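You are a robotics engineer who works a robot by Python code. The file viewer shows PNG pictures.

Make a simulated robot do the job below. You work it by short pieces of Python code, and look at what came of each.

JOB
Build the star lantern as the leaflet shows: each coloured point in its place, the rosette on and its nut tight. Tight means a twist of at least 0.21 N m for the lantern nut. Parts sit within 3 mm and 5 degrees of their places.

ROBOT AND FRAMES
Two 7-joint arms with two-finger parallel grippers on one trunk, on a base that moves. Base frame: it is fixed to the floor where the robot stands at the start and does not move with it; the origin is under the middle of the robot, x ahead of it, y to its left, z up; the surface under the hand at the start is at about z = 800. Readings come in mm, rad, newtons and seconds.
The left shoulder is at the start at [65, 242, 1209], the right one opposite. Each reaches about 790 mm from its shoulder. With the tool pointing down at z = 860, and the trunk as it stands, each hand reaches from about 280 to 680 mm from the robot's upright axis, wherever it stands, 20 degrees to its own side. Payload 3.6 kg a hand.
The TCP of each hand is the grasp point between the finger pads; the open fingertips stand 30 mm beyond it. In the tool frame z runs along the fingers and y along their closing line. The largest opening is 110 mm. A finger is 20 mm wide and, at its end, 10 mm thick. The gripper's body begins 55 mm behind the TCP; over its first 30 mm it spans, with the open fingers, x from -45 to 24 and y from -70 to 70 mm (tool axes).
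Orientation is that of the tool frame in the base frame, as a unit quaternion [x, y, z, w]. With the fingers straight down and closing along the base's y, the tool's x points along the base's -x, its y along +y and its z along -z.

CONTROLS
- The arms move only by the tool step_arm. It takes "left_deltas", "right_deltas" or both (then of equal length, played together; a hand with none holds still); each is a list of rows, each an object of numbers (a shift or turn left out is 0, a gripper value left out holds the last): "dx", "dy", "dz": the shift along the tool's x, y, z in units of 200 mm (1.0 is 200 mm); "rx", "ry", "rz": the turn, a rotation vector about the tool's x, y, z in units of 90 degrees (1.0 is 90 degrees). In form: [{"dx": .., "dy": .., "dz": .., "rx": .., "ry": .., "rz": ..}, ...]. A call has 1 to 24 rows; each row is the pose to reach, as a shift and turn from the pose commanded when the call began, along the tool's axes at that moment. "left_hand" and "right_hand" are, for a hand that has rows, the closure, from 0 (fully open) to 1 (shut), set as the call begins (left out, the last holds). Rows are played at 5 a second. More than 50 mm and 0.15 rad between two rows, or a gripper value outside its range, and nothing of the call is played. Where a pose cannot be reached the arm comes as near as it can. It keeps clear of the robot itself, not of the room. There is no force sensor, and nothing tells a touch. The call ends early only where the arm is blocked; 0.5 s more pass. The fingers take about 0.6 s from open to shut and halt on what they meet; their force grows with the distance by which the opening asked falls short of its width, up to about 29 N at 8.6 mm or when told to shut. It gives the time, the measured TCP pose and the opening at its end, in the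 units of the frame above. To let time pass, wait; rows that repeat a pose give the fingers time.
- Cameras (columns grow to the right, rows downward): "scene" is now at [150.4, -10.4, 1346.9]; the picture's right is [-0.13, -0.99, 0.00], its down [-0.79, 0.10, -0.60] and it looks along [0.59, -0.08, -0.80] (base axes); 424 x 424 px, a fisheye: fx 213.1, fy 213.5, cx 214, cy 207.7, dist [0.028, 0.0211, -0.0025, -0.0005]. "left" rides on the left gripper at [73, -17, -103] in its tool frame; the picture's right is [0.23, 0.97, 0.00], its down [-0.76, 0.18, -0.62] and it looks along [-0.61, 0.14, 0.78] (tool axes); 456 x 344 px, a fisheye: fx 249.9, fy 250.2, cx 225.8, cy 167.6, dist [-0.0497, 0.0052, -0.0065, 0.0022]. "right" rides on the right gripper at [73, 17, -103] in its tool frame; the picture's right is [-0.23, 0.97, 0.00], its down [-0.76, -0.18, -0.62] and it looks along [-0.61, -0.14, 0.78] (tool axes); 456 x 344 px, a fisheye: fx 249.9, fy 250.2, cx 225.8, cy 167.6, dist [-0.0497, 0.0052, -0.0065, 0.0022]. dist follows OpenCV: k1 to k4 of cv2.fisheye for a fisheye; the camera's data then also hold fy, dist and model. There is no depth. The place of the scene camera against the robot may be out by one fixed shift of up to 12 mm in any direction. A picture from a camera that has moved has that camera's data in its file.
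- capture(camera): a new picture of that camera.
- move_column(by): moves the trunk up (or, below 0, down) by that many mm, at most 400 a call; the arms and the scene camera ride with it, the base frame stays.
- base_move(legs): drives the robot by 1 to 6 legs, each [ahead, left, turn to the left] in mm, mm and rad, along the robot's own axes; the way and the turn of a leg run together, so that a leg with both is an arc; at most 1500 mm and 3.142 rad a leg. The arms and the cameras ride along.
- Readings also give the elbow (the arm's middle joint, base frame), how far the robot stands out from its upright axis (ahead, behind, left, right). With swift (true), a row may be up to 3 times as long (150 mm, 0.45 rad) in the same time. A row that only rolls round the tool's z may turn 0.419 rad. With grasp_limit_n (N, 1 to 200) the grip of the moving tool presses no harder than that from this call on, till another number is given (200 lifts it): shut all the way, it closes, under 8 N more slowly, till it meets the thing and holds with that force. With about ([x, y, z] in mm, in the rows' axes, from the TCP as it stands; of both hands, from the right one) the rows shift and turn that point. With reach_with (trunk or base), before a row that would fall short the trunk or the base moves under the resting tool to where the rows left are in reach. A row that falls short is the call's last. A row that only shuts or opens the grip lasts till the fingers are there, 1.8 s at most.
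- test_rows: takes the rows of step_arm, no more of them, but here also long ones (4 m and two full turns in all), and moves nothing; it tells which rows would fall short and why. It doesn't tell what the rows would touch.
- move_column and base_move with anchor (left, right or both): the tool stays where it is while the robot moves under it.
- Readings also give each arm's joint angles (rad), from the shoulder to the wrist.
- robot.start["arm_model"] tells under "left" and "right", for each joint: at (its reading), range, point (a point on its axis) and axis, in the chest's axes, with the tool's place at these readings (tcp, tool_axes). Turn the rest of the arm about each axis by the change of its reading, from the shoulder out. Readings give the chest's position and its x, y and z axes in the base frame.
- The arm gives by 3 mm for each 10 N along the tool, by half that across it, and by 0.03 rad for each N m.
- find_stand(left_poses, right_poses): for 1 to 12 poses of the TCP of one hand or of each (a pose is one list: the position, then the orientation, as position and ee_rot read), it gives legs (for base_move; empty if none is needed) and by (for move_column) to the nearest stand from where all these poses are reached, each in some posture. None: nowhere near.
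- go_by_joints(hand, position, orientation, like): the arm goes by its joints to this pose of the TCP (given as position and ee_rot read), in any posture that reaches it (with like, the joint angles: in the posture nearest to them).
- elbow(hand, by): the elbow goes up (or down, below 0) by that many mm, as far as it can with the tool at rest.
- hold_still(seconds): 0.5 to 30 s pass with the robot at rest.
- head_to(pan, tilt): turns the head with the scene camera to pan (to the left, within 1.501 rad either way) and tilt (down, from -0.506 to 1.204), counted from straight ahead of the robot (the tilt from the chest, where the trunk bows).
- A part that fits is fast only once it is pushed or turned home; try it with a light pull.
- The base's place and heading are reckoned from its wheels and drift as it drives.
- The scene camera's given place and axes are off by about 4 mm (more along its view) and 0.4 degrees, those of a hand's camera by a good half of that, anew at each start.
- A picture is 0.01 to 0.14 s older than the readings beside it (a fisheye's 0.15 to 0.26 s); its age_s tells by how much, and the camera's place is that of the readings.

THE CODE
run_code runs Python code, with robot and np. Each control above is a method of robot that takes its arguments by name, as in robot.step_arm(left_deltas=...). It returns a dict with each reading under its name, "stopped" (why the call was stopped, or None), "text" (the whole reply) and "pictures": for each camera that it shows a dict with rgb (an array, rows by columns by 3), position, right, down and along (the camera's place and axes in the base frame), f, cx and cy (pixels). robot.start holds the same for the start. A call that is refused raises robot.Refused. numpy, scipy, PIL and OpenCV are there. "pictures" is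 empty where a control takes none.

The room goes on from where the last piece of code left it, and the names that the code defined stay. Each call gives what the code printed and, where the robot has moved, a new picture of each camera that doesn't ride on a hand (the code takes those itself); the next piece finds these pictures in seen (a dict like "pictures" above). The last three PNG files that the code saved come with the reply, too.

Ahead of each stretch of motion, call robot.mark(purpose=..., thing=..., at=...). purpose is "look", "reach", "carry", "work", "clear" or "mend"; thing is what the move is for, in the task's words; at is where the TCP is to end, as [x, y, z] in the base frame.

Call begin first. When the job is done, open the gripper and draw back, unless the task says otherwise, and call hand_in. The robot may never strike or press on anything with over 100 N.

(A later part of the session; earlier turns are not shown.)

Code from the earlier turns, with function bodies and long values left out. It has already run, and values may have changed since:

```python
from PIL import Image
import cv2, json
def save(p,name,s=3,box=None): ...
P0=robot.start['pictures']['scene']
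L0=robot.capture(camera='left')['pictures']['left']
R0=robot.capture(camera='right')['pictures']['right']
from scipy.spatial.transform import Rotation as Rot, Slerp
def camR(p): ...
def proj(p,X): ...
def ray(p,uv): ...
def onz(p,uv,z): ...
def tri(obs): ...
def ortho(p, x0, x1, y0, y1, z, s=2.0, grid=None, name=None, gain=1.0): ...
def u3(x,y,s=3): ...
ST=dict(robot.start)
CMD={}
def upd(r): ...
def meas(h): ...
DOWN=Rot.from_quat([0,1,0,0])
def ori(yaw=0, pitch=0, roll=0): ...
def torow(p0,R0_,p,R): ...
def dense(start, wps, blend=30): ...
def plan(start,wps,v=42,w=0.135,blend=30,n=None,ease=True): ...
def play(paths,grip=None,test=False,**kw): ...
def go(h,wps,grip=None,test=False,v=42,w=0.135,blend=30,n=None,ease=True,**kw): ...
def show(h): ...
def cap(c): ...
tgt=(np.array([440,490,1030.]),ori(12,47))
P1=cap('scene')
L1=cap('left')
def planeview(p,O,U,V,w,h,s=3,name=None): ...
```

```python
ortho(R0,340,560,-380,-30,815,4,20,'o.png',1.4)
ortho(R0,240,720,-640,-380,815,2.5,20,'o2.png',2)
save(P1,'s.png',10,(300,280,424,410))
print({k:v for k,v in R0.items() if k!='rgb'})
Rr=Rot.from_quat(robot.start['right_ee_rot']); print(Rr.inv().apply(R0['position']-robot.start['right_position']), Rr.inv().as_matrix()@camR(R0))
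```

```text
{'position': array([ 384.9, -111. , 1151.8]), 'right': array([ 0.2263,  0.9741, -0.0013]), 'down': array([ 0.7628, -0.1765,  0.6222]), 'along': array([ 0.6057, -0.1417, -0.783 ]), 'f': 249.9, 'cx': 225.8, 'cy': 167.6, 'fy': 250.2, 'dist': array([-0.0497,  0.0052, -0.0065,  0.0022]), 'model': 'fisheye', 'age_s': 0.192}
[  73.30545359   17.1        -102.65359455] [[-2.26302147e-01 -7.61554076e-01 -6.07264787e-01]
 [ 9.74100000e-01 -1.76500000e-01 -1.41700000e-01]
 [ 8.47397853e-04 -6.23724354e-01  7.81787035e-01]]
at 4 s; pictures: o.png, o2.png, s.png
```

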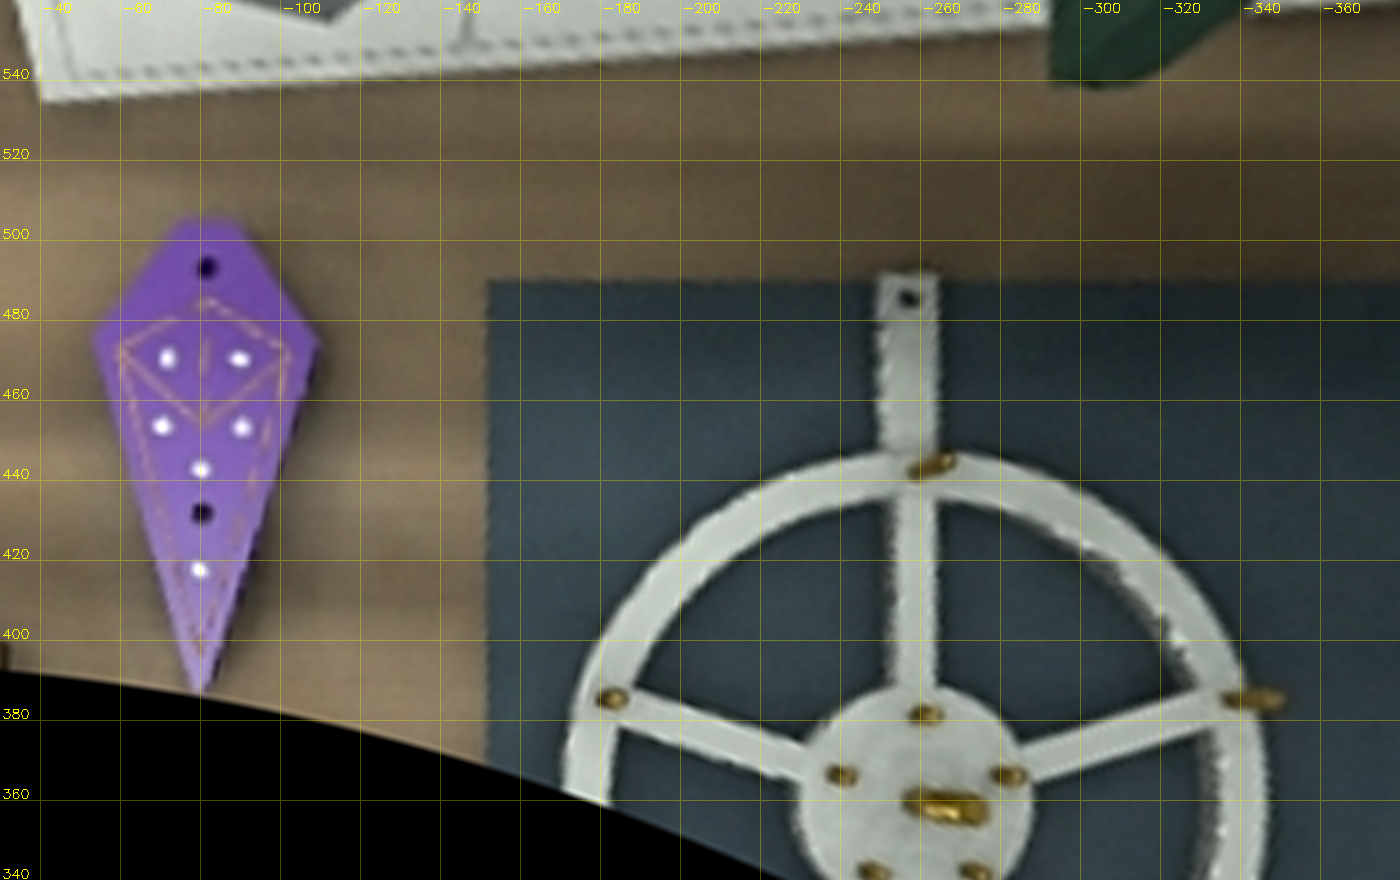

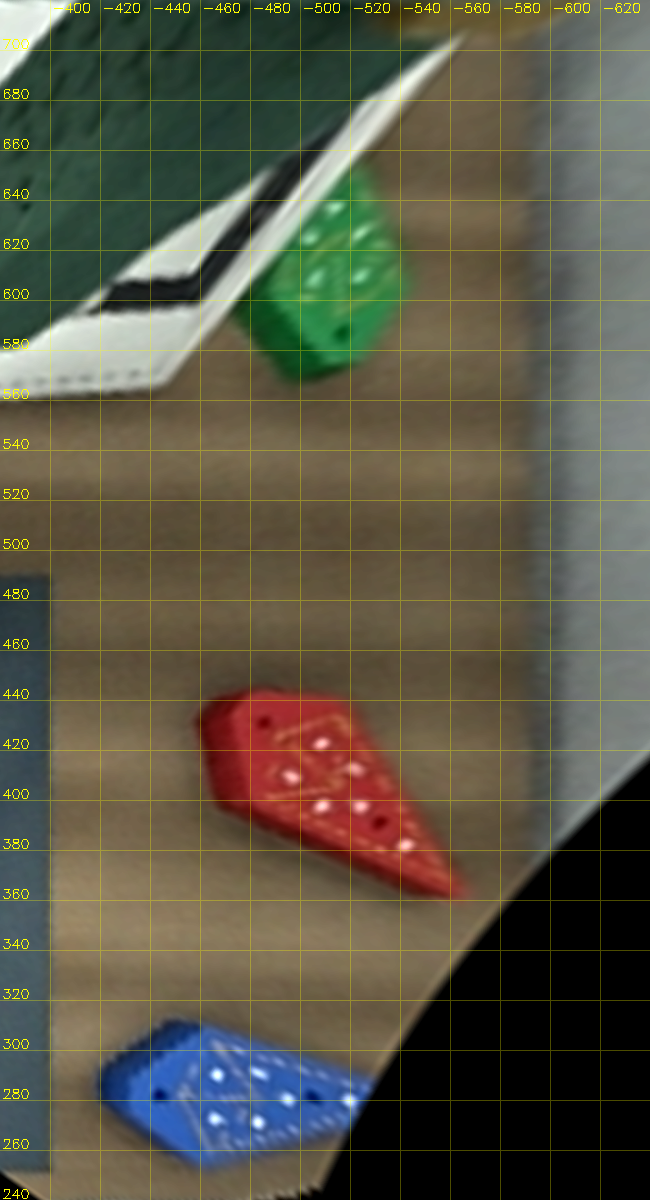

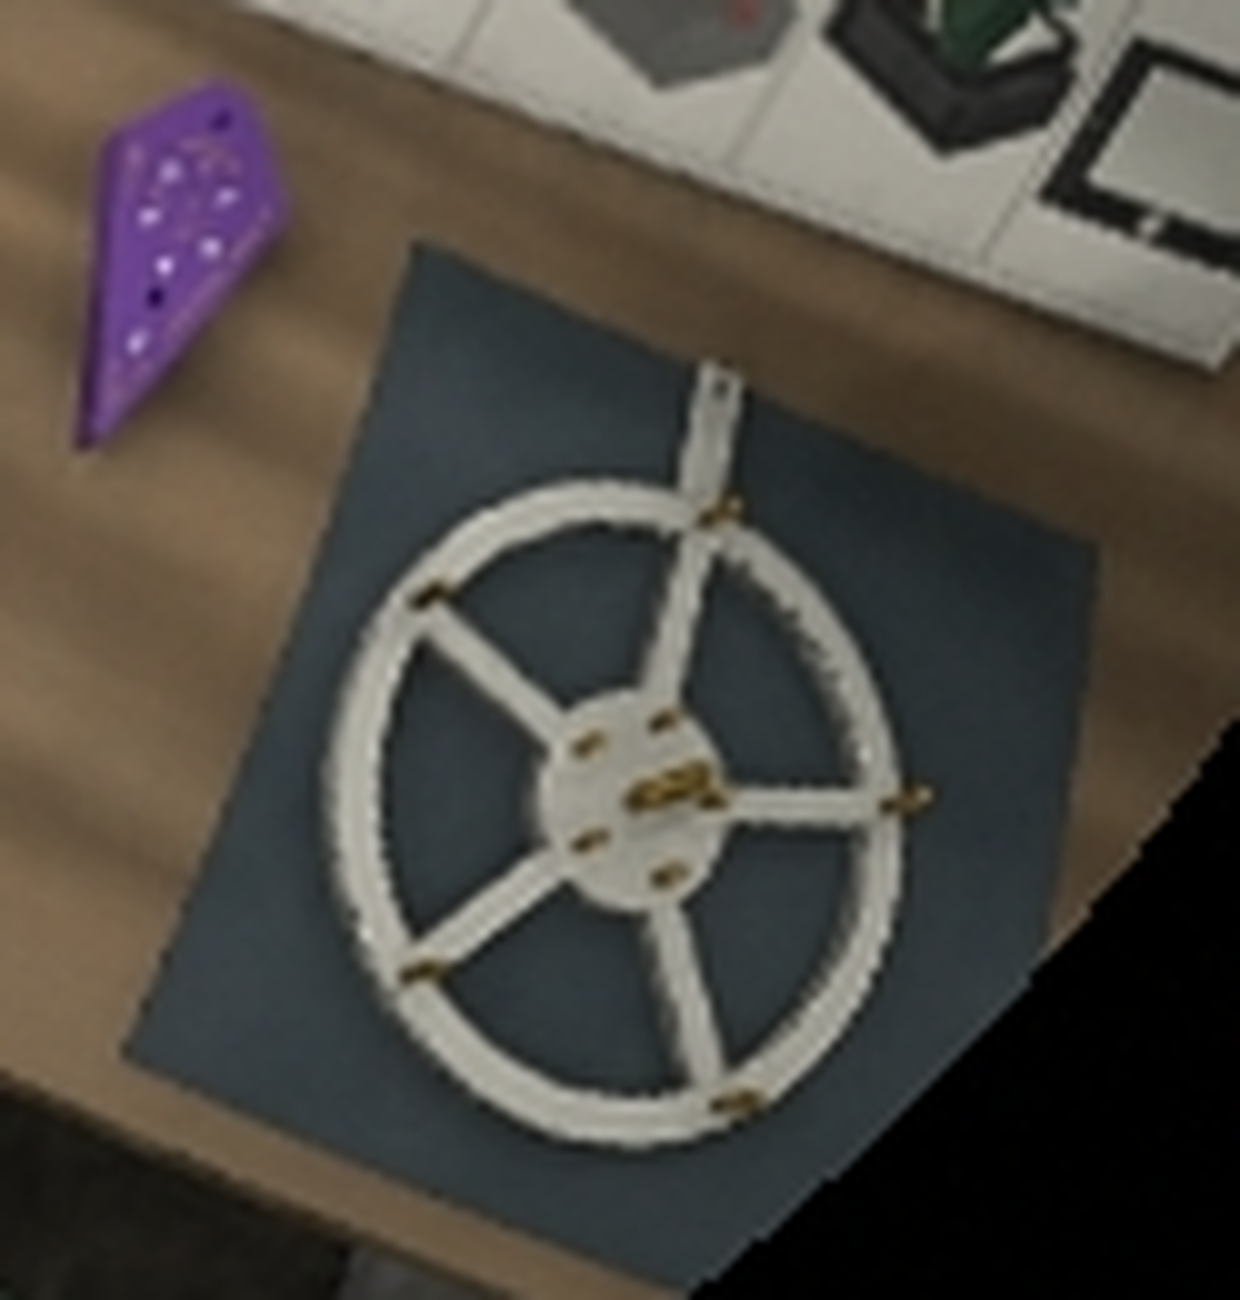

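```python
def uz(x,y,s,box): return np.array([(x+.5)/s-.5+box[0],(y+.5)/s-.5+box[1]])
rb=(220,0);lb=(0,50);sb=(300,280)
feat={
'd5':[(R0,uz(354,217,10,rb)),(L0,uz(355,362,10,lb)),(P1,uz(137,342,10,sb))],
'ho':[(R0,uz(371,315,10,rb)),(L0,uz(362,439,10,lb)),(P1,uz(156,296,10,sb))],
'd4':[(R0,uz(390,390,10,rb)),(L0,uz(369,499,10,lb)),(P1,uz(164,265,10,sb))],
'd3a':[(R0,uz(329,473,10,rb)),(L0,uz(334,553,10,lb)),(P1,uz(211,248,10,sb))],
'd3b':[(R0,uz(476,453,10,rb)),(L0,uz(415,564,10,lb)),(P1,uz(149,216,10,sb))],
'd2a':[(R0,uz(357,588,10,rb)),(L0,uz(349,640,10,lb)),(P1,uz(227,196,10,sb))],
'd2b':[(R0,uz(487,569,10,rb)),(L0,uz(422,651,10,lb)),(P1,uz(170,172,10,sb))],
'hi':[(R0,uz(446,729,10,rb)),(L0,uz(403,759,10,lb)),(P1,uz(222,120,10,sb))],
'mat':[(R0,uz(1290,483,6,(0,0))),(L0,uz(192,688,10,lb)),(P1,uz(417,241,10,sb))],
'orh1':[(R0,u3(1036,14)),(L0,u3(286,252)),(P1,u3(814,888))],
'orh2':[(R0,u3(1268,37)),(L0,u3(622,301)),(P1,u3(669,808))],
'gh1':[(R0,u3(1264,144)),(L0,u3(596,418))],
}
for k,o in feat.items():
    X,res=tri(o[:2]); print(k,X.round(1),res,(proj(P1,X)-o[2][1]).round(1) if len(o)>2 else '', (onz(P1,o[2][1],X[2])-X).round(1) if len(o)>2 else '')
ortho(L0,240,620,250,700,812,3,20,'o.png',1.2)
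ortho(P1,240,840,200,750,812,2,50,'o2.png',1.2)
save(L1,'l.png',10,(0,0,140,100))
```

```text
d5 [419.3 -79.5 816. ] [array([0.78, 1.23]), array([-0.25, -1.14])] [-0.1  5.8] [15.8  5.7  0. ]
ho [433.4 -80.1 815.4] [array([0.77, 1.21]), array([-0.24, -1.13])] [-0.2  6.1] [17.3  5.7  0. ]
d4 [444.4 -79.7 815.7] [array([0.75, 1.19]), array([-0.23, -1.11])] [0.2 5.8] [16.2  6.4  0. ]
d3a [454.8 -90.  816.3] [array([0.84, 1.33]), array([-0.26, -1.23])] [-0.1  5.9] [17.   5.7  0. ]
d3b [455.4 -69.8 815.8] [array([0.82, 1.31]), array([-0.25, -1.24])] [-0.1  5.9] [17.2  5.9  0. ]
d2a [471.8 -89.5 816. ] [array([0.79, 1.26]), array([-0.23, -1.17])] [-0.1  6. ] [17.9  5.8  0. ]
d2b [472.4 -71.3 815.4] [array([0.79, 1.28]), array([-0.23, -1.2 ])] [0.1 5.6] [16.6  6.   0. ]
hi [495.1 -81.  815.1] [array([0.82, 1.33]), array([-0.24, -1.24])] [0.1 5.8] [17.9  6.1  0. ]
mat [ 495.7 -152.8  802.8] [array([0.78, 1.23]), array([-0.23, -1.09])] [-0.1  5.3] [16.6  4.3  0. ]
orh1 [403.9  48.4 826.2] [array([0.63, 1.1 ]), array([-0.19, -1.25])] [-0.6  6.1] [17.   6.6  0. ]
orh2 [403.6 205.  825. ] [array([0.53, 1.01]), array([-0.11, -1.45])] [-1.5  5.8] [18.5  6.9  0. ]
gh1 [469.7 204.8 817.2] [array([0.36, 0.69]), array([-0.06, -0.96])]
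at 4 s; pictures: o.png, o2.png, l.png
```

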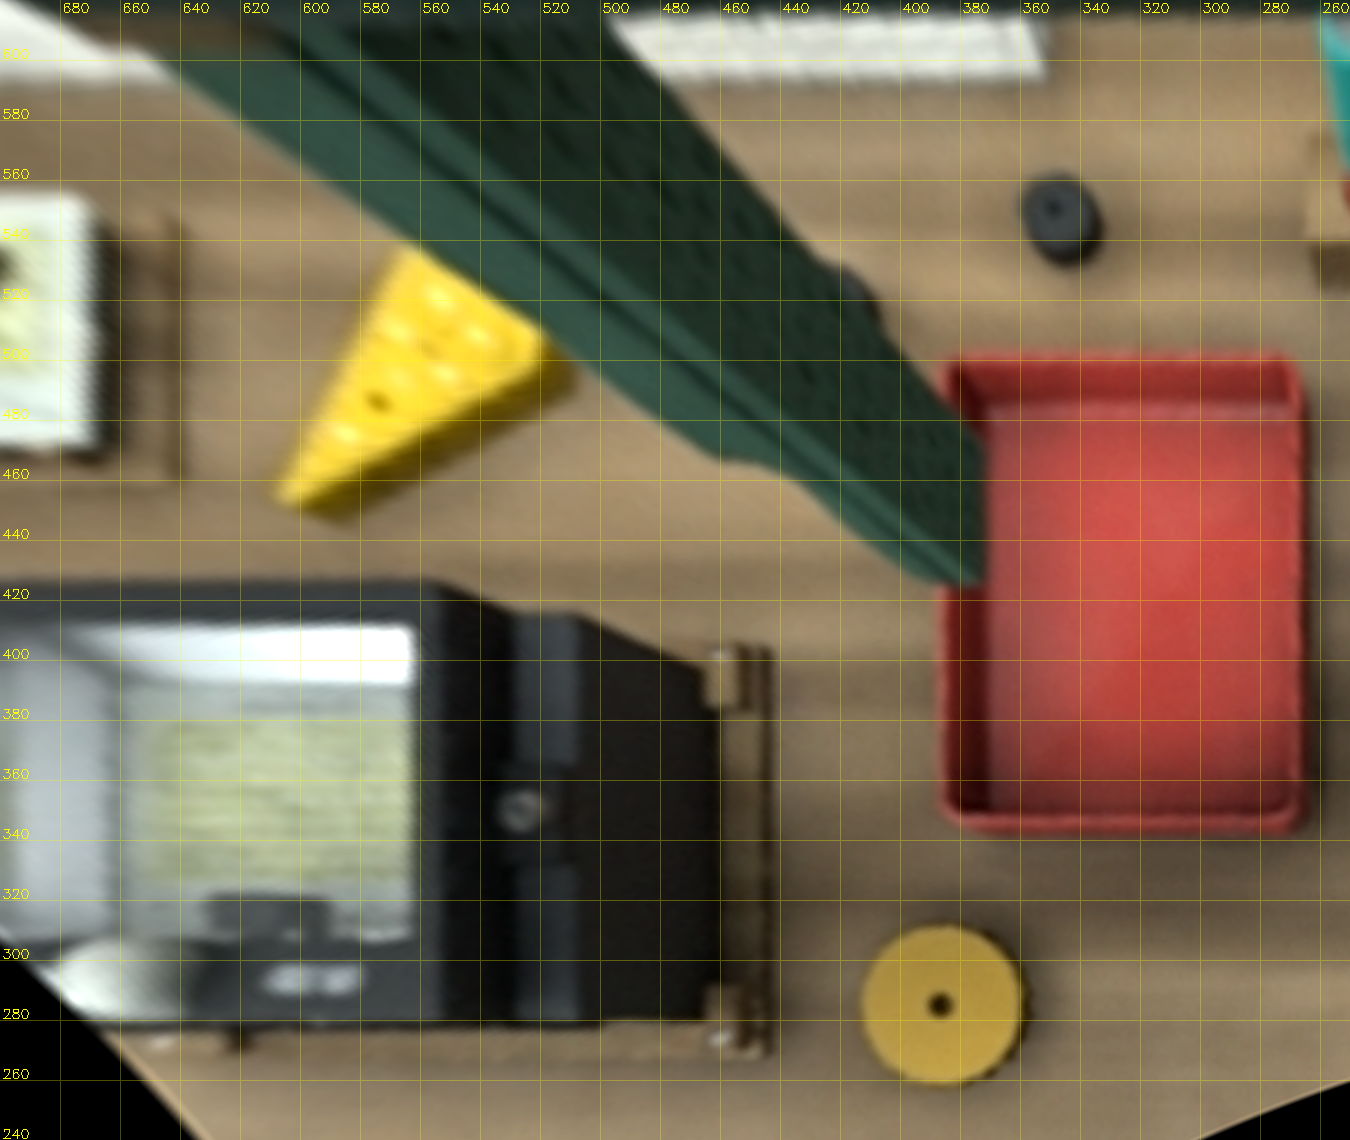

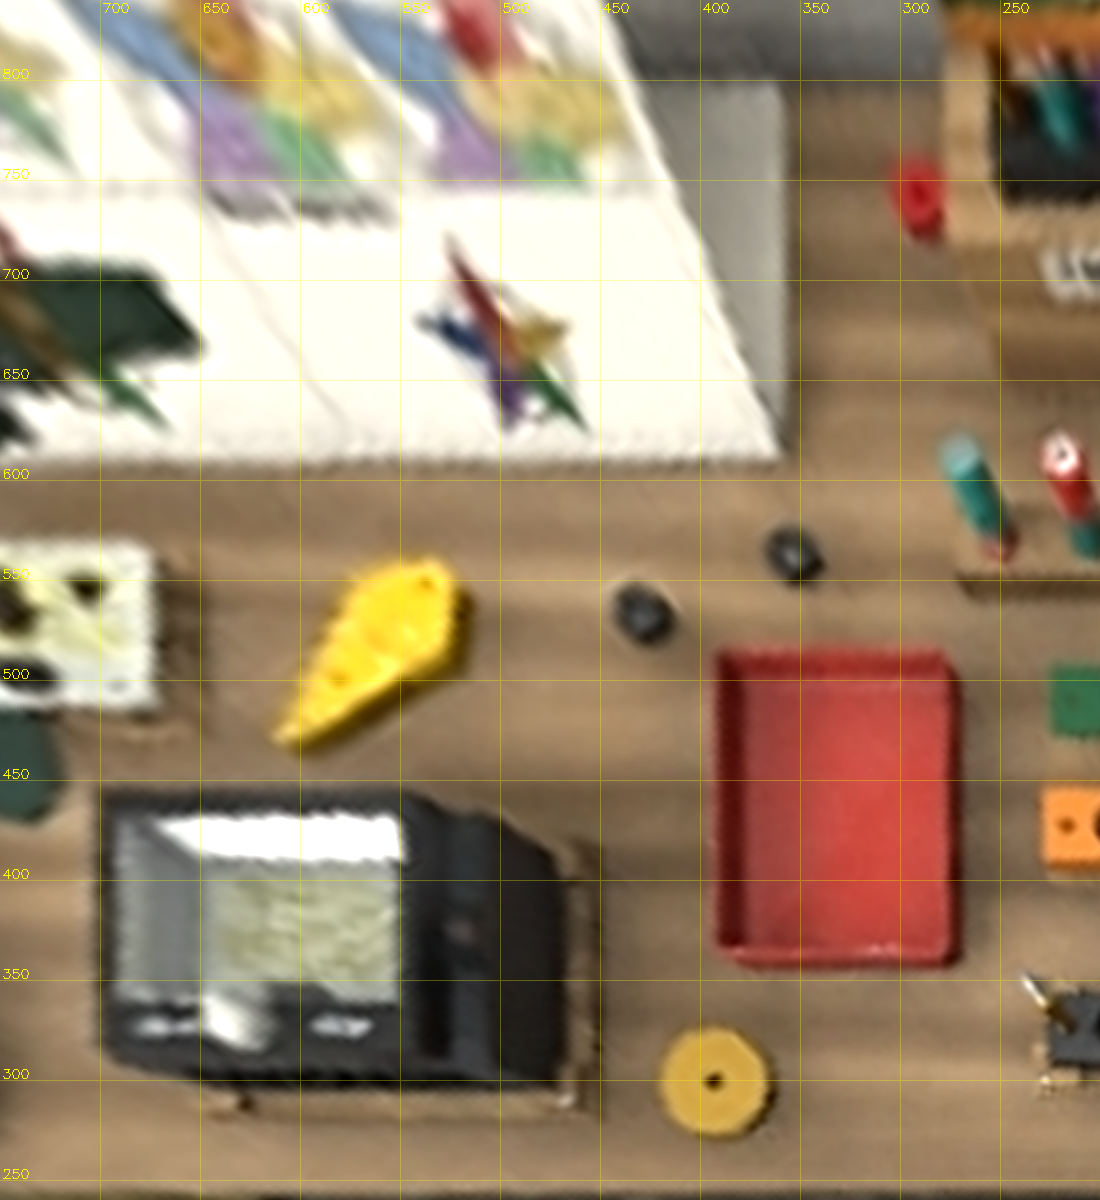

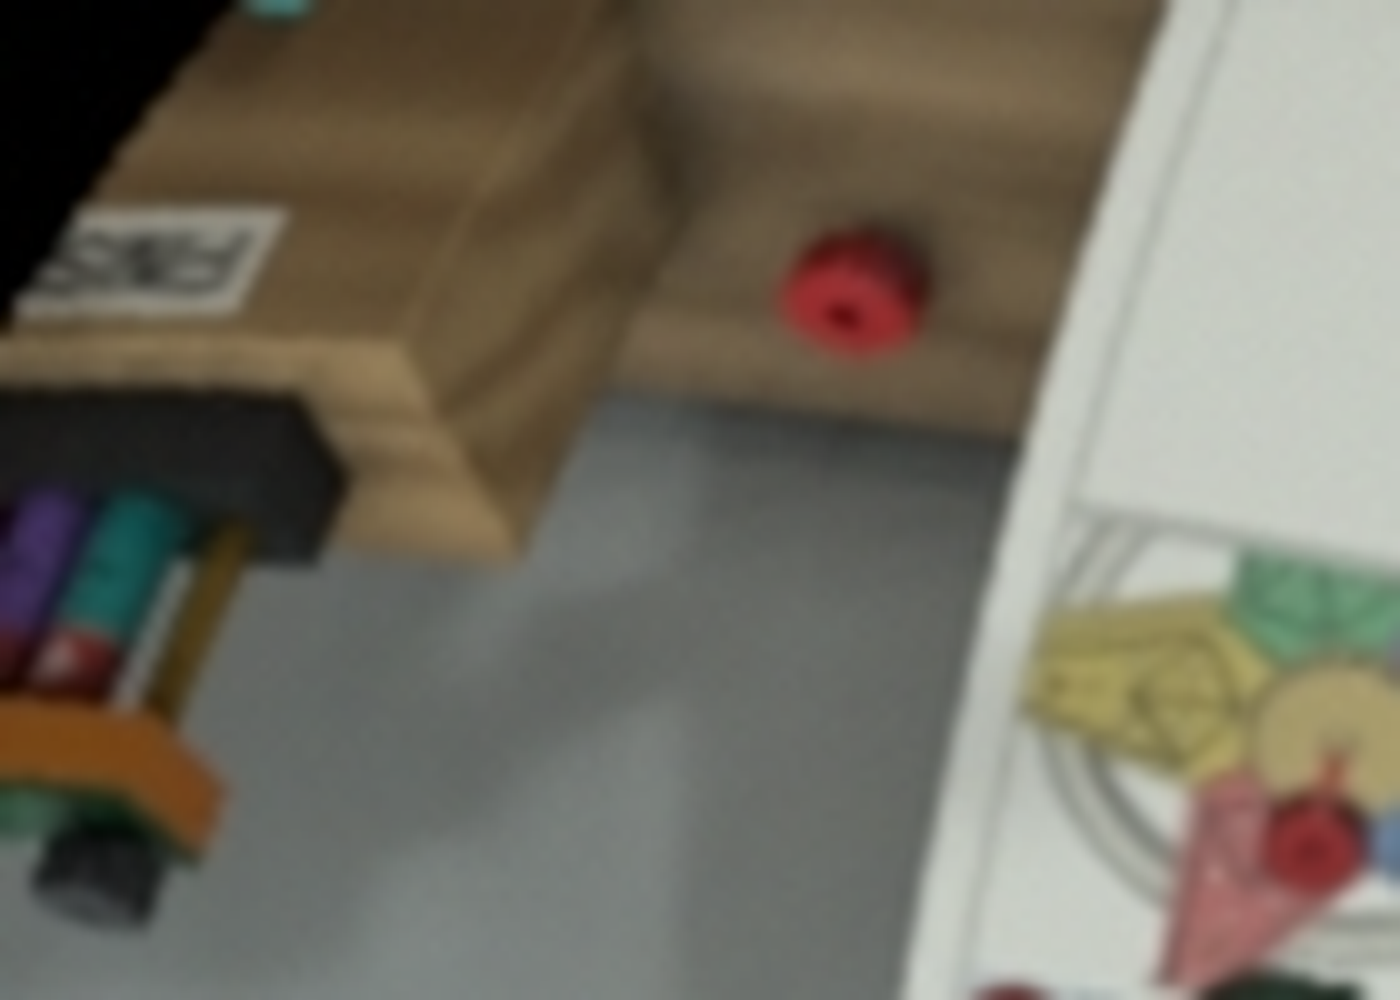

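```python
def dirv(a): return np.array([np.cos(np.radians(a)),np.sin(np.radians(a)),0.])
def pl(p,R): return list(map(float,p))+list(map(float,R.as_quat()))
C=np.array([361,-257,0.]); RG=62
def slot(a,z=840): return C+RG*dirv(a)+[0,0,z]
hov=(np.array([404,-517,905.]),ori(-131))
print(go('right',[hov],test=True)['text'])
def fs(name,h,poses):
    r=robot.find_stand(**{h+'_poses':[pl(*p) for p in poses]}); print(name,r['text'].replace('\n',' | '))
fs('red','right',[((404,-517,834),ori(-131)),(slot(0),ori(0))])
fs('green','right',[((630,-512,834),ori(5))])
fs('green t25','right',[((630,-512,834),ori(5,25))])
fs('green pl','right',[(slot(-144),ori(-144))])
fs('green pl t25','right',[(slot(-144),ori(-144,25))])
fs('purple','right',[((453,-80,834),ori(180)),(slot(144),ori(144))])
fs('blue','right',[((281,-485,834),ori(-90)),(slot(72),ori(72))])
fs('yellow','left',[((500,555,834),ori(135))])
fs('yellow pl','left',[(slot(-72),ori(-72))])
fs('rosette','left',[((286,387,834),ori(0))])
fs('rosette pl','left',[(C+[0,0,860],ori(0))])
fs('nut','left',[((727,285,834),ori(0))])
fs('nut t30','left',[((727,285,834),ori(0,30))])
fs('nut t45','left',[((727,285,834),ori(0,45))])
```

```text
every row is in reach
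red legs: [] | by: 0.0
green legs: [[150.0, -150.0, 0.0]] | by: 0.0
green t25 legs: [[75.0, 0.0, 0.0]] | by: -100.0
green pl legs: [] | by: 0.0
green pl t25 legs: [] | by: 0.0
purple legs: [] | by: 0.0
blue legs: [] | by: 0.0
yellow legs: [] | by: -200.0
yellow pl legs: [[75.0, -150.0, 0.0]] | by: -100.0
rosette legs: [] | by: 0.0
rosette pl legs: [[75.0, -75.0, 0.0]] | by: -100.0
nut legs: [[150.0, 75.0, 0.0], [0.0, 0.0, -0.262]] | by: 0.0
nut t30 legs: [[75.0, 0.0, 0.0]] | by: -100.0
nut t45 legs: [] | by: -200.0
at 4 s; pictures: scene
```

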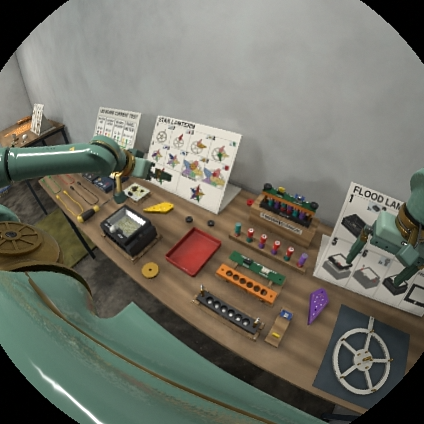

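```python
robot.mark(purpose='look',thing='red point',at=[458,-128,1049])
upd(robot.head_to(pan=-0.6,tilt=0.95))
robot.mark(purpose='reach',thing='red point',at=[404,-517,834])
hov=(np.array([404,-515,895.]),ori(-131))
go('right',[(np.array([420,-400,985.]),ori(-85)),hov],grip=0.3,blend=80); show('right')
R1=cap('right'); P2=cap('scene')
save(R1,'r.png',3); save(P2,'s.png',3)
ortho(R1,330,490,-620,-420,816,6,10,'o.png',1.5)
```

```text
right pos [ 403.5 -514.1  895.3] err [-0.5  0.9  0.3] rot err deg [ 0.26 -0.01  0.29] w 77.1 q [1.728, 1.422, -2.004, 1.648, -1.986, 1.382, -1.023] elb [137.0, -548.1, 1201.0] chest [44.2, -0.1, 1211.3] t 9.5
at 9 s; pictures: scene, r.png, s.png, o.png
```

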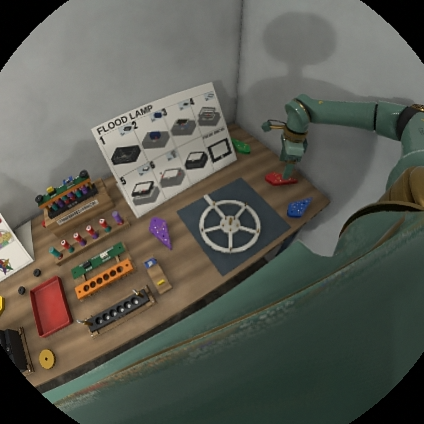

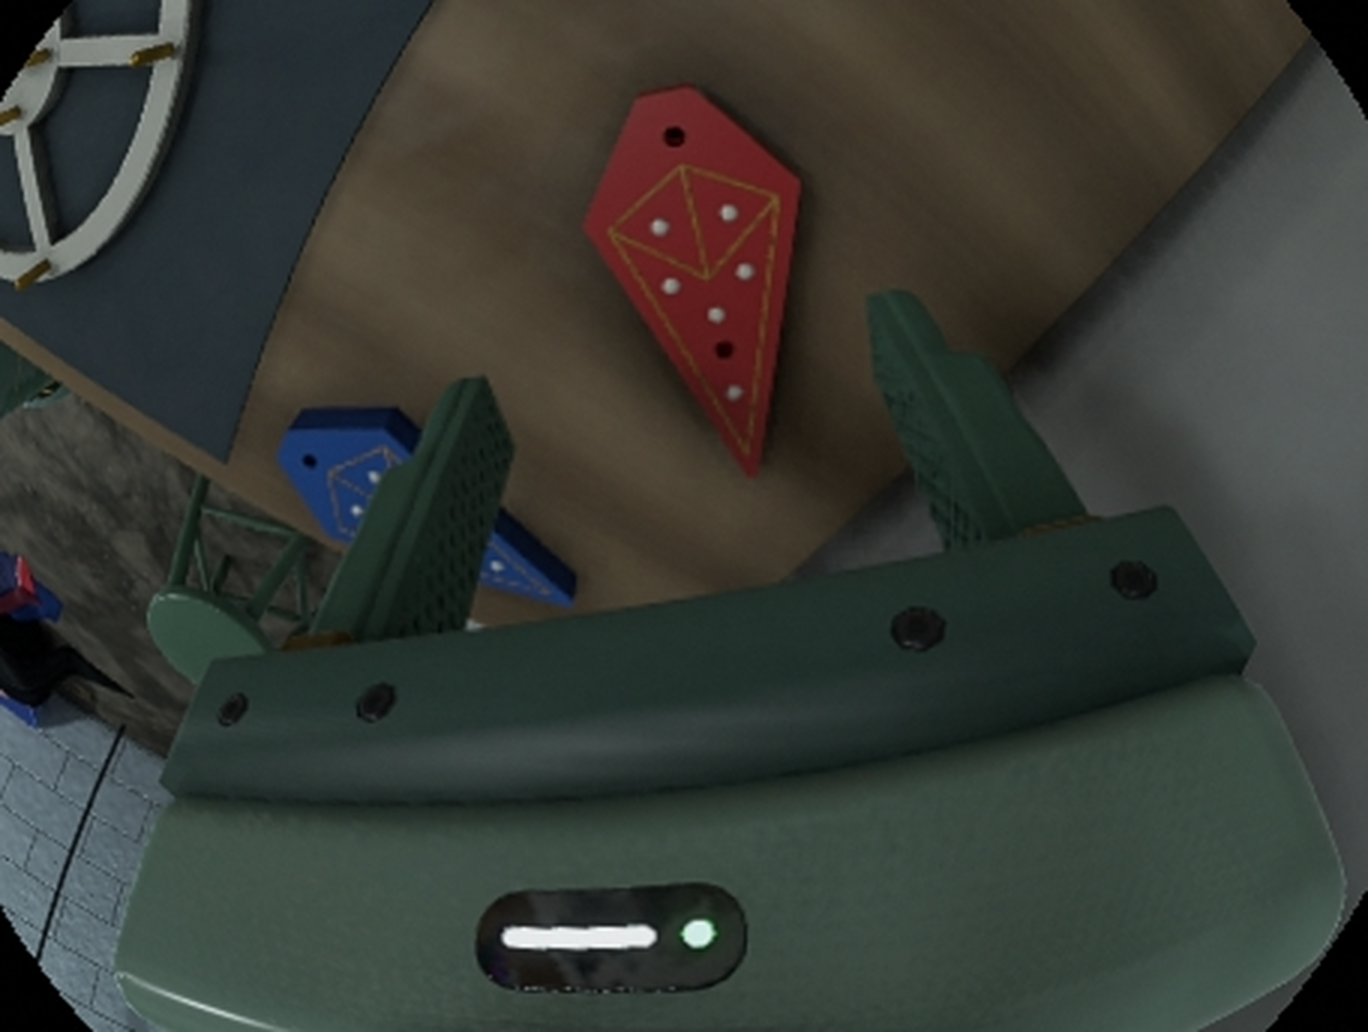

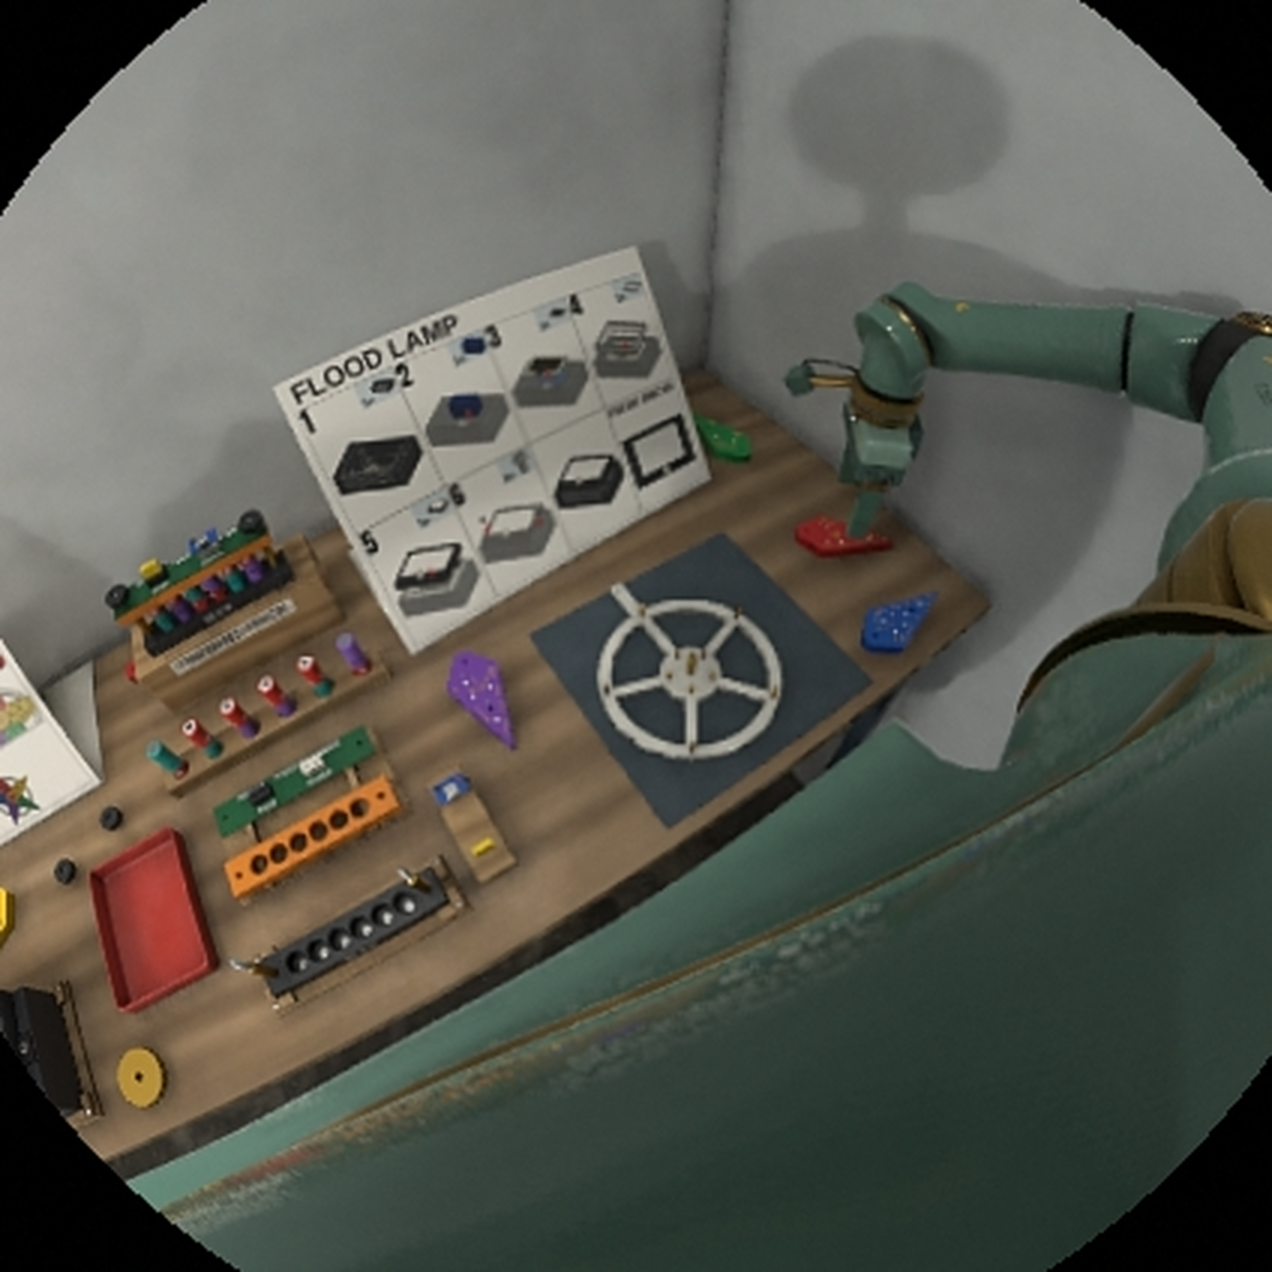

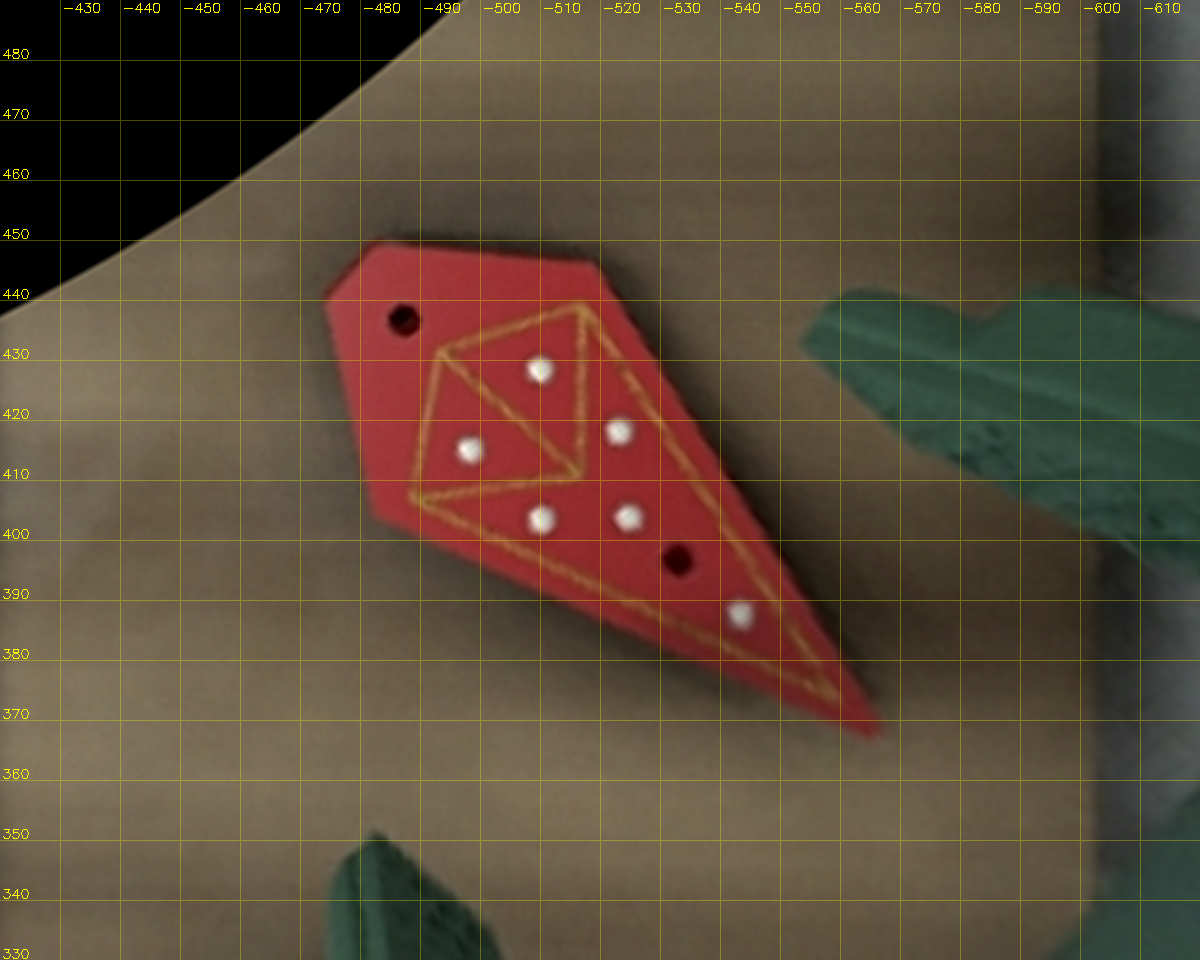

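```python
save(R1,'r.png',10,(0,0,80,110))
# pattern of a point: (s along, t lateral, is_dot)
def pattern(g):
    L,s2,t2,s3,t3,s4,s5,h=g
    return np.array([[0,0,0],[L,0,0],[s2,t2,h],[s2,-t2,h],[s3,t3,h],[s3,-t3,h],[s4,0,h],[s5,0,h]],float)
G=np.array([61,22.7,9,39.4,10,50,74.5,0.3])
def ptpose(x,y,a,z): return np.array([x,y,z],float),Rot.from_euler('z',a,degrees=True)
def blob(p,X,R,dot,rad=4.2,it=4):
    # centroid of a white dot / dark hole in the plane through X with axes R; returns pixel
    g=np.arange(-rad-1.5,rad+1.51,0.25); A,B=np.meshgrid(g,g); rr=np.hypot(A,B)
    U,V=R.apply([1,0,0]),R.apply([0,1,0]); X=np.array(X,float)
    img=p['rgb'].astype(np.float32)
    for i in range(it):
        uv=proj(p,X+A[...,None]*U+B[...,None]*V).astype(np.float32)
        c=cv2.remap(img,uv[...,0],uv[...,1],cv2.INTER_CUBIC)
        lum=c@np.array([.299,.587,.114])
        f=(lum if dot else -lum)
        if dot and p.get('dotch') is not None: f=c[...,p['dotch']]
        bg=np.median(f[(rr>rad-0.5)&(rr<rad+.7)]); f=f-bg; pk=np.percentile(f[rr<rad],93)
        w=np.clip((f/max(pk,1e-3)-0.25)/0.4,0,1)*(rr<rad)
        if w.sum()<1: return None,0,0
        X=X+U*(w*A).sum()/w.sum()+V*(w*B).sum()/w.sum()
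    return proj(p,X),pk,2*np.sqrt(w.sum()/16/np.pi)
def findpt(p,pose,idx=range(8),rad=4.2):
    o={}
    for i in idx:
        uv,pk,d=blob(p,pose[0]+pose[1].apply(pattern(G)[i]),pose[1],i>=2,rad)
        if uv is not None: o[i]=(uv,pk,d)
    return o
OB=[] # (view, object, index, uv, sigma)
VIEWS={'R0':R0,'R1':R1,'L0':L0}
def addpt(vn,name,pose,idx=range(8),sig=0.2):
    p=VIEWS[vn]; o=findpt(p,pose,idx)
    for i,(uv,pk,d) in o.items():
        OB.append((vn,name,i,uv,sig if i>=2 else sig*1.5))
    print(vn,name,[(i,(onz(p,uv,pose[0][2])-pose[0]-pose[1].apply(pattern(G)[i]))[:2].round(1).tolist(),int(pk),round(d,1)) for i,(uv,pk,d) in o.items()])
addpt('R1','red',ptpose(436.6,-487.3,-131.1,816))
addpt('R0','red',ptpose(431,-485,-131.1,816))
addpt('R0','purple',ptpose(492.8,-81.5,178.7,816))
addpt('L0','purple',ptpose(495.8,-80.5,178.7,816))
ortho(R1,220,340,-580,-400,816,5,10,'o.png',1.5)
ortho(R0,220,340,-580,-400,816,5,10,'o2.png',1.5)
```

```text
R1 red [(0, [-0.0, -0.2], 55, np.float64(5.2)), (1, [0.1, 0.2], 38, np.float64(5.3)), (2, [-0.1, 0.3], 87, np.float64(4.0)), (3, [0.1, 0.1], 83, np.float64(4.0)), (4, [-0.2, 0.4], 83, np.float64(4.1)), (5, [0.2, 0.2], 84, np.float64(4.2)), (6, [-0.0, 0.2], 80, np.float64(4.1)), (7, [0.1, -0.0], 61, np.float64(4.2))]
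R0 red [(0, [-0.4, 0.4], 20, np.float64(5.4)), (1, [-0.0, 0.3], 22, np.float64(5.5)), (2, [-0.5, 0.6], 62, np.float64(5.0)), (3, [-0.2, 0.6], 56, np.float64(5.3)), (4, [-0.3, 0.7], 44, np.float64(5.6)), (5, [-0.0, 0.4], 66, np.float64(5.2)), (6, [-0.7, -0.3], 58, np.float64(5.3)), (7, [-0.2, 0.1], 62, np.float64(5.2))]
R0 purple [(0, [-0.2, -0.4], 58, np.float64(5.1)), (1, [-0.3, -0.5], 75, np.float64(5.2)), (2, [-0.0, -0.0], 91, np.float64(4.2)), (3, [-0.3, -0.0], 86, np.float64(4.4)), (4, [-0.4, -0.0], 80, np.float64(4.4)), (5, [-0.4, -0.1], 92, np.float64(4.3)), (6, [-0.4, 0.0], 81, np.float64(4.2)), (7, [-0.9, -0.1], 79, np.float64(4.0))]
L0 purple [(0, [1.4, 0.2], 23, np.float64(5.7)), (1, [0.5, -0.1], 24, np.float64(5.5)), (2, [1.3, 0.2], 47, np.float64(5.7)), (3, [0.9, 0.4], 66, np.float64(5.6)), (4, [1.0, -0.2], 54, np.float64(5.6)), (5, [0.9, 0.3], 58, np.float64(5.5)), (6, [0.6, 0.2], 59, np.float64(5.8)), (7, [0.1, -0.2], 53, np.float64(5.4))]
at 9 s; pictures: r.png, o.png, o2.png
```

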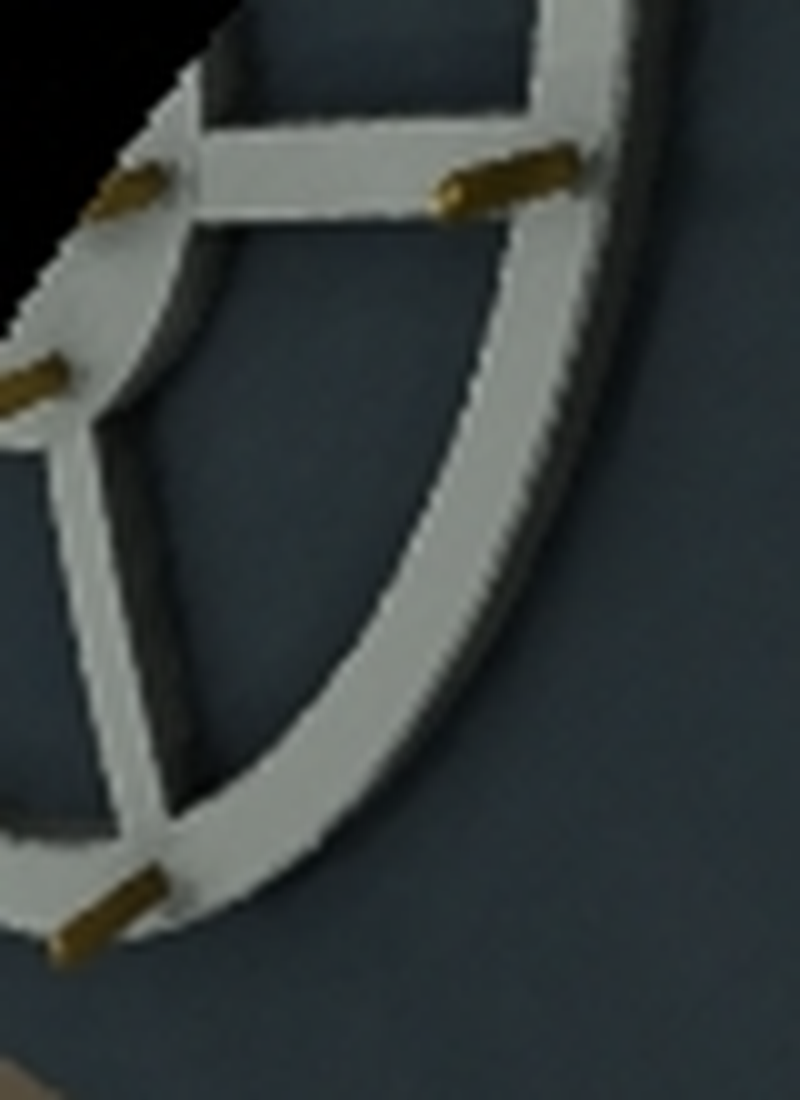

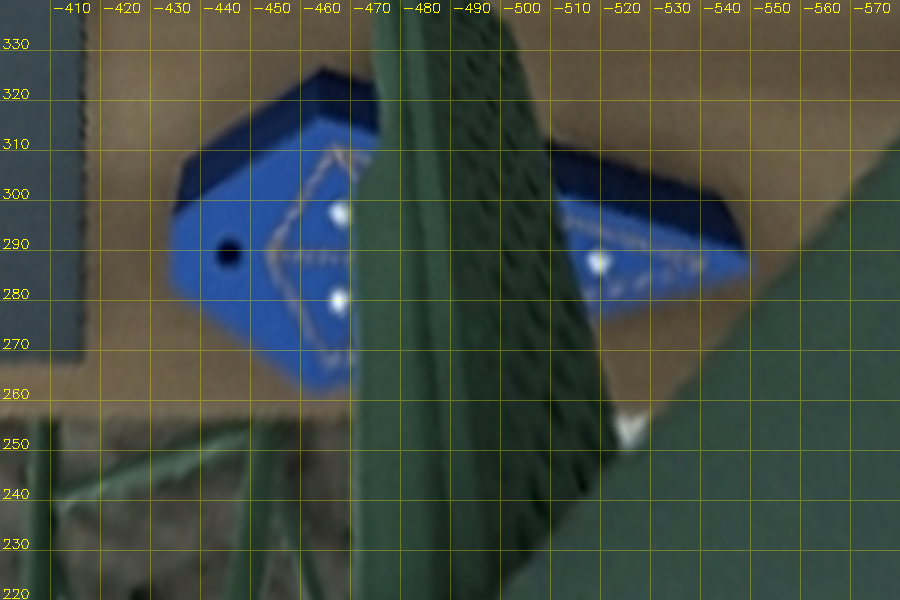

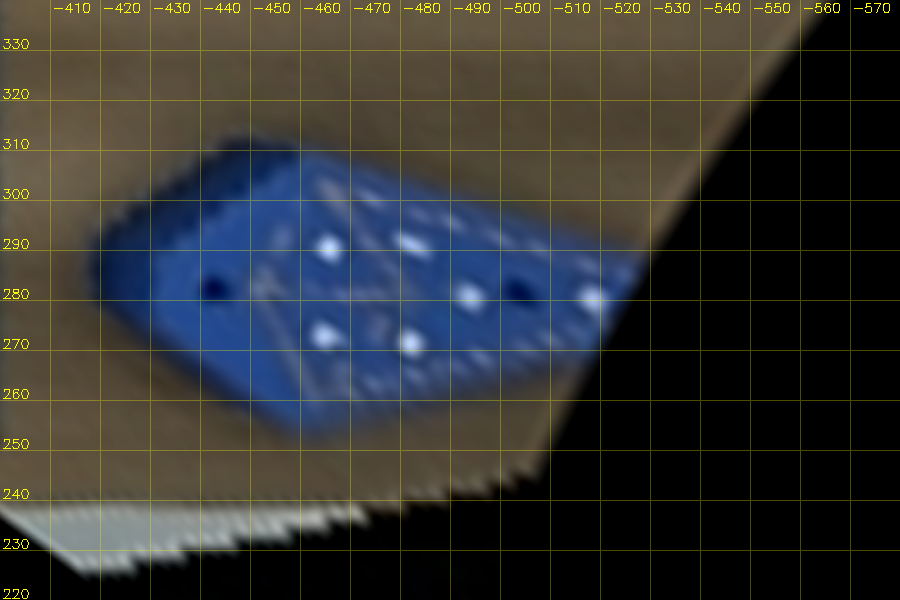

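```python
from scipy.optimize import least_squares
addpt('R1','blue',ptpose(289.3,-445.8,-91.2,816),[0,2,3,7])
addpt('R0','blue',ptpose(282,-443,-91.2,816))
PAR={'heR':np.zeros(6),'heL':np.zeros(6),'G':G.copy(),'zt':np.array([816.]),
 'red':np.array([436.6,-487.3,-131.1]),'purple':np.array([495,-81,178.7]),'blue':np.array([289,-445,-91.2])}
PRI={'heR':(np.zeros(6),np.r_[[1.6]*3,[.003]*3]),'heL':(np.zeros(6),np.r_[[1.6]*3,[.003]*3]),'G':(G.copy(),np.r_[[3]*7,.5])}
def addview(vn,p):
    VIEWS[vn]=p; PAR['v'+vn]=np.zeros(6); PRI['v'+vn]=(np.zeros(6),np.r_[[.3]*3,[.001]*3])
for vn in list(VIEWS): addview(vn,VIEWS[vn])
def fix(p,hand,par=None,vn=None):
    par=par or PAR; e=par['he'+hand].copy()
    if vn: e=e+par['v'+vn]
    R=camR(p); u,_,vt=np.linalg.svd(R); R=u@vt
    R2=R@Rot.from_rotvec(e[3:]).as_matrix(); q=dict(p)
    q.update(position=np.array(p['position'])+R@e[:3],right=R2[:,0],down=R2[:,1],along=R2[:,2]); return q
def objpt(par,name,i):
    x,y,a=par[name]; return np.array([x,y,par['zt'][0]])+Rot.from_euler('z',a,degrees=True).apply(pattern(par['G'])[i])
def BA(verbose=True):
    keys=list(PAR); sz=[len(PAR[k]) for k in keys]; off=np.r_[0,np.cumsum(sz)]
    un=lambda x:{k:x[off[i]:off[i+1]] for i,k in enumerate(keys)}
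    def res(x,raw=False):
        par=un(x); cams={vn:fix(p,vn[0],par,vn) for vn,p in VIEWS.items()}; r=[]
        for vn,name,i,uv,s in OB: r.append((proj(cams[vn],objpt(par,name,i))-uv)/(1 if raw else s))
        if raw: return np.array(r)
        for k,(m,s) in PRI.items(): r.append((par[k]-m)/s)
        return np.concatenate(r)
    x0=np.concatenate([PAR[k] for k in keys])
    s=least_squares(res,x0,x_scale='jac',loss='soft_l1',f_scale=2,diff_step=None)
    PAR.update(un(s.x)); sd=un(np.sqrt(np.diag(np.linalg.pinv(s.jac.T@s.jac))))
    r=res(s.x,True)
    if verbose:
        print('rms px',np.sqrt((r**2).mean()).round(3),'max',np.abs(r).max().round(2))
        for k in keys:
            sc=np.r_[1,1,1,1000,1000,1000] if k[:2]=='he' or k[0]=='v' else 1
            print(k,(PAR[k]*sc).round(2),'+-',(sd[k]*sc).round(2) if k[0]!='v' else '')
    return r
r=BA()
```

```text
R1 blue [(0, [0.0, -0.1], 49, np.float64(5.2)), (2, [-0.6, 0.5], 79, np.float64(4.3)), (3, [-0.0, 0.4], 84, np.float64(4.2)), (7, [-0.2, 0.5], 80, np.float64(4.4))]
R0 blue [(0, [-0.0, -0.0], 33, np.float64(5.4)), (1, [0.5, -0.0], 29, np.float64(5.6)), (2, [-0.2, 0.0], 81, np.float64(4.7)), (3, [0.2, 0.4], 72, np.float64(5.0)), (4, [-0.2, 0.2], 62, np.float64(4.9)), (5, [0.2, 0.0], 78, np.float64(4.7)), (6, [-0.4, -0.9], 66, np.float64(5.0)), (7, [-0.5, -1.2], 69, np.float64(5.2))]
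rms px 0.099 max 0.39
heR [ 0.32  1.79  0.38 -2.89  0.25 -1.02] +- [1.05 1.15 1.22 2.   2.21 2.46]
heL [-0.08 -1.04  0.08  0.92 -0.07  1.51] +- [1.42 1.28 1.33 2.71 2.57 2.79]
G [61.75 22.77  9.01 39.74 10.   50.7  75.71  0.15] +- [0.35 0.2  0.09 0.24 0.1  0.29 0.34 0.23]
zt [813.58] +- [1.65]
red [ 434.23 -489.09 -130.95] +- [0.7  0.89 0.24]
purple [496.23 -81.52 178.93] +- [0.89 0.82 0.28]
blue [ 283.93 -446.86  -91.15] +- [0.67 0.79 0.32]
vR0 [ 0.02  0.04  0.01 -0.23  0.01  0.  ] +- 
vR1 [-0.01  0.02 -0.   -0.06  0.02 -0.11] +- 
vL0 [-0.   -0.03  0.    0.1  -0.01  0.16] +-
at 9 s; pictures: none, as the robot has not moved
```

```python
SG=41
def grasp_pose(name,z=832.5):
    x,y,a=PAR[name]; return (np.array([x,y,z])+SG*dirv(a),ori(a))
gp=grasp_pose('red'); print(gp[0])
robot.mark(purpose='reach',thing='red point',at=gp[0].tolist())
go('right',[(gp[0]+[0,0,25],gp[1]),gp],v=25); show('right')
R2=cap('right')
go('right',[gp],grip=1,n=1,grasp_limit_n=20); show('right')
R3=cap('right')
save(R2,'r.png',3);save(R3,'r2.png',3)
```

```text
[ 407.36270375 -520.05553959  832.5       ]
right pos [ 407.7 -518.2  832. ] err [ 0.3  1.9 -0.5] rot err deg [ 0.05 -0.1   0.13] w 77.1 q [1.613, 1.311, -2.093, 1.508, -1.862, 1.129, -0.967] elb [167.5, -536.9, 1185.3] chest [44.2, -0.1, 1211.5] t 10.6
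right pos [ 407.6 -518.5  832.3] err [ 0.2  1.6 -0.2] rot err deg [ 0.05 -0.1   0.13] w 48.9 q [1.611, 1.312, -2.091, 1.508, -1.862, 1.131, -0.969] elb [167.5, -536.9, 1185.3] chest [44.1, 0.0, 1211.5] t 12.0
at 12 s; pictures: scene, r.png, r2.png
```

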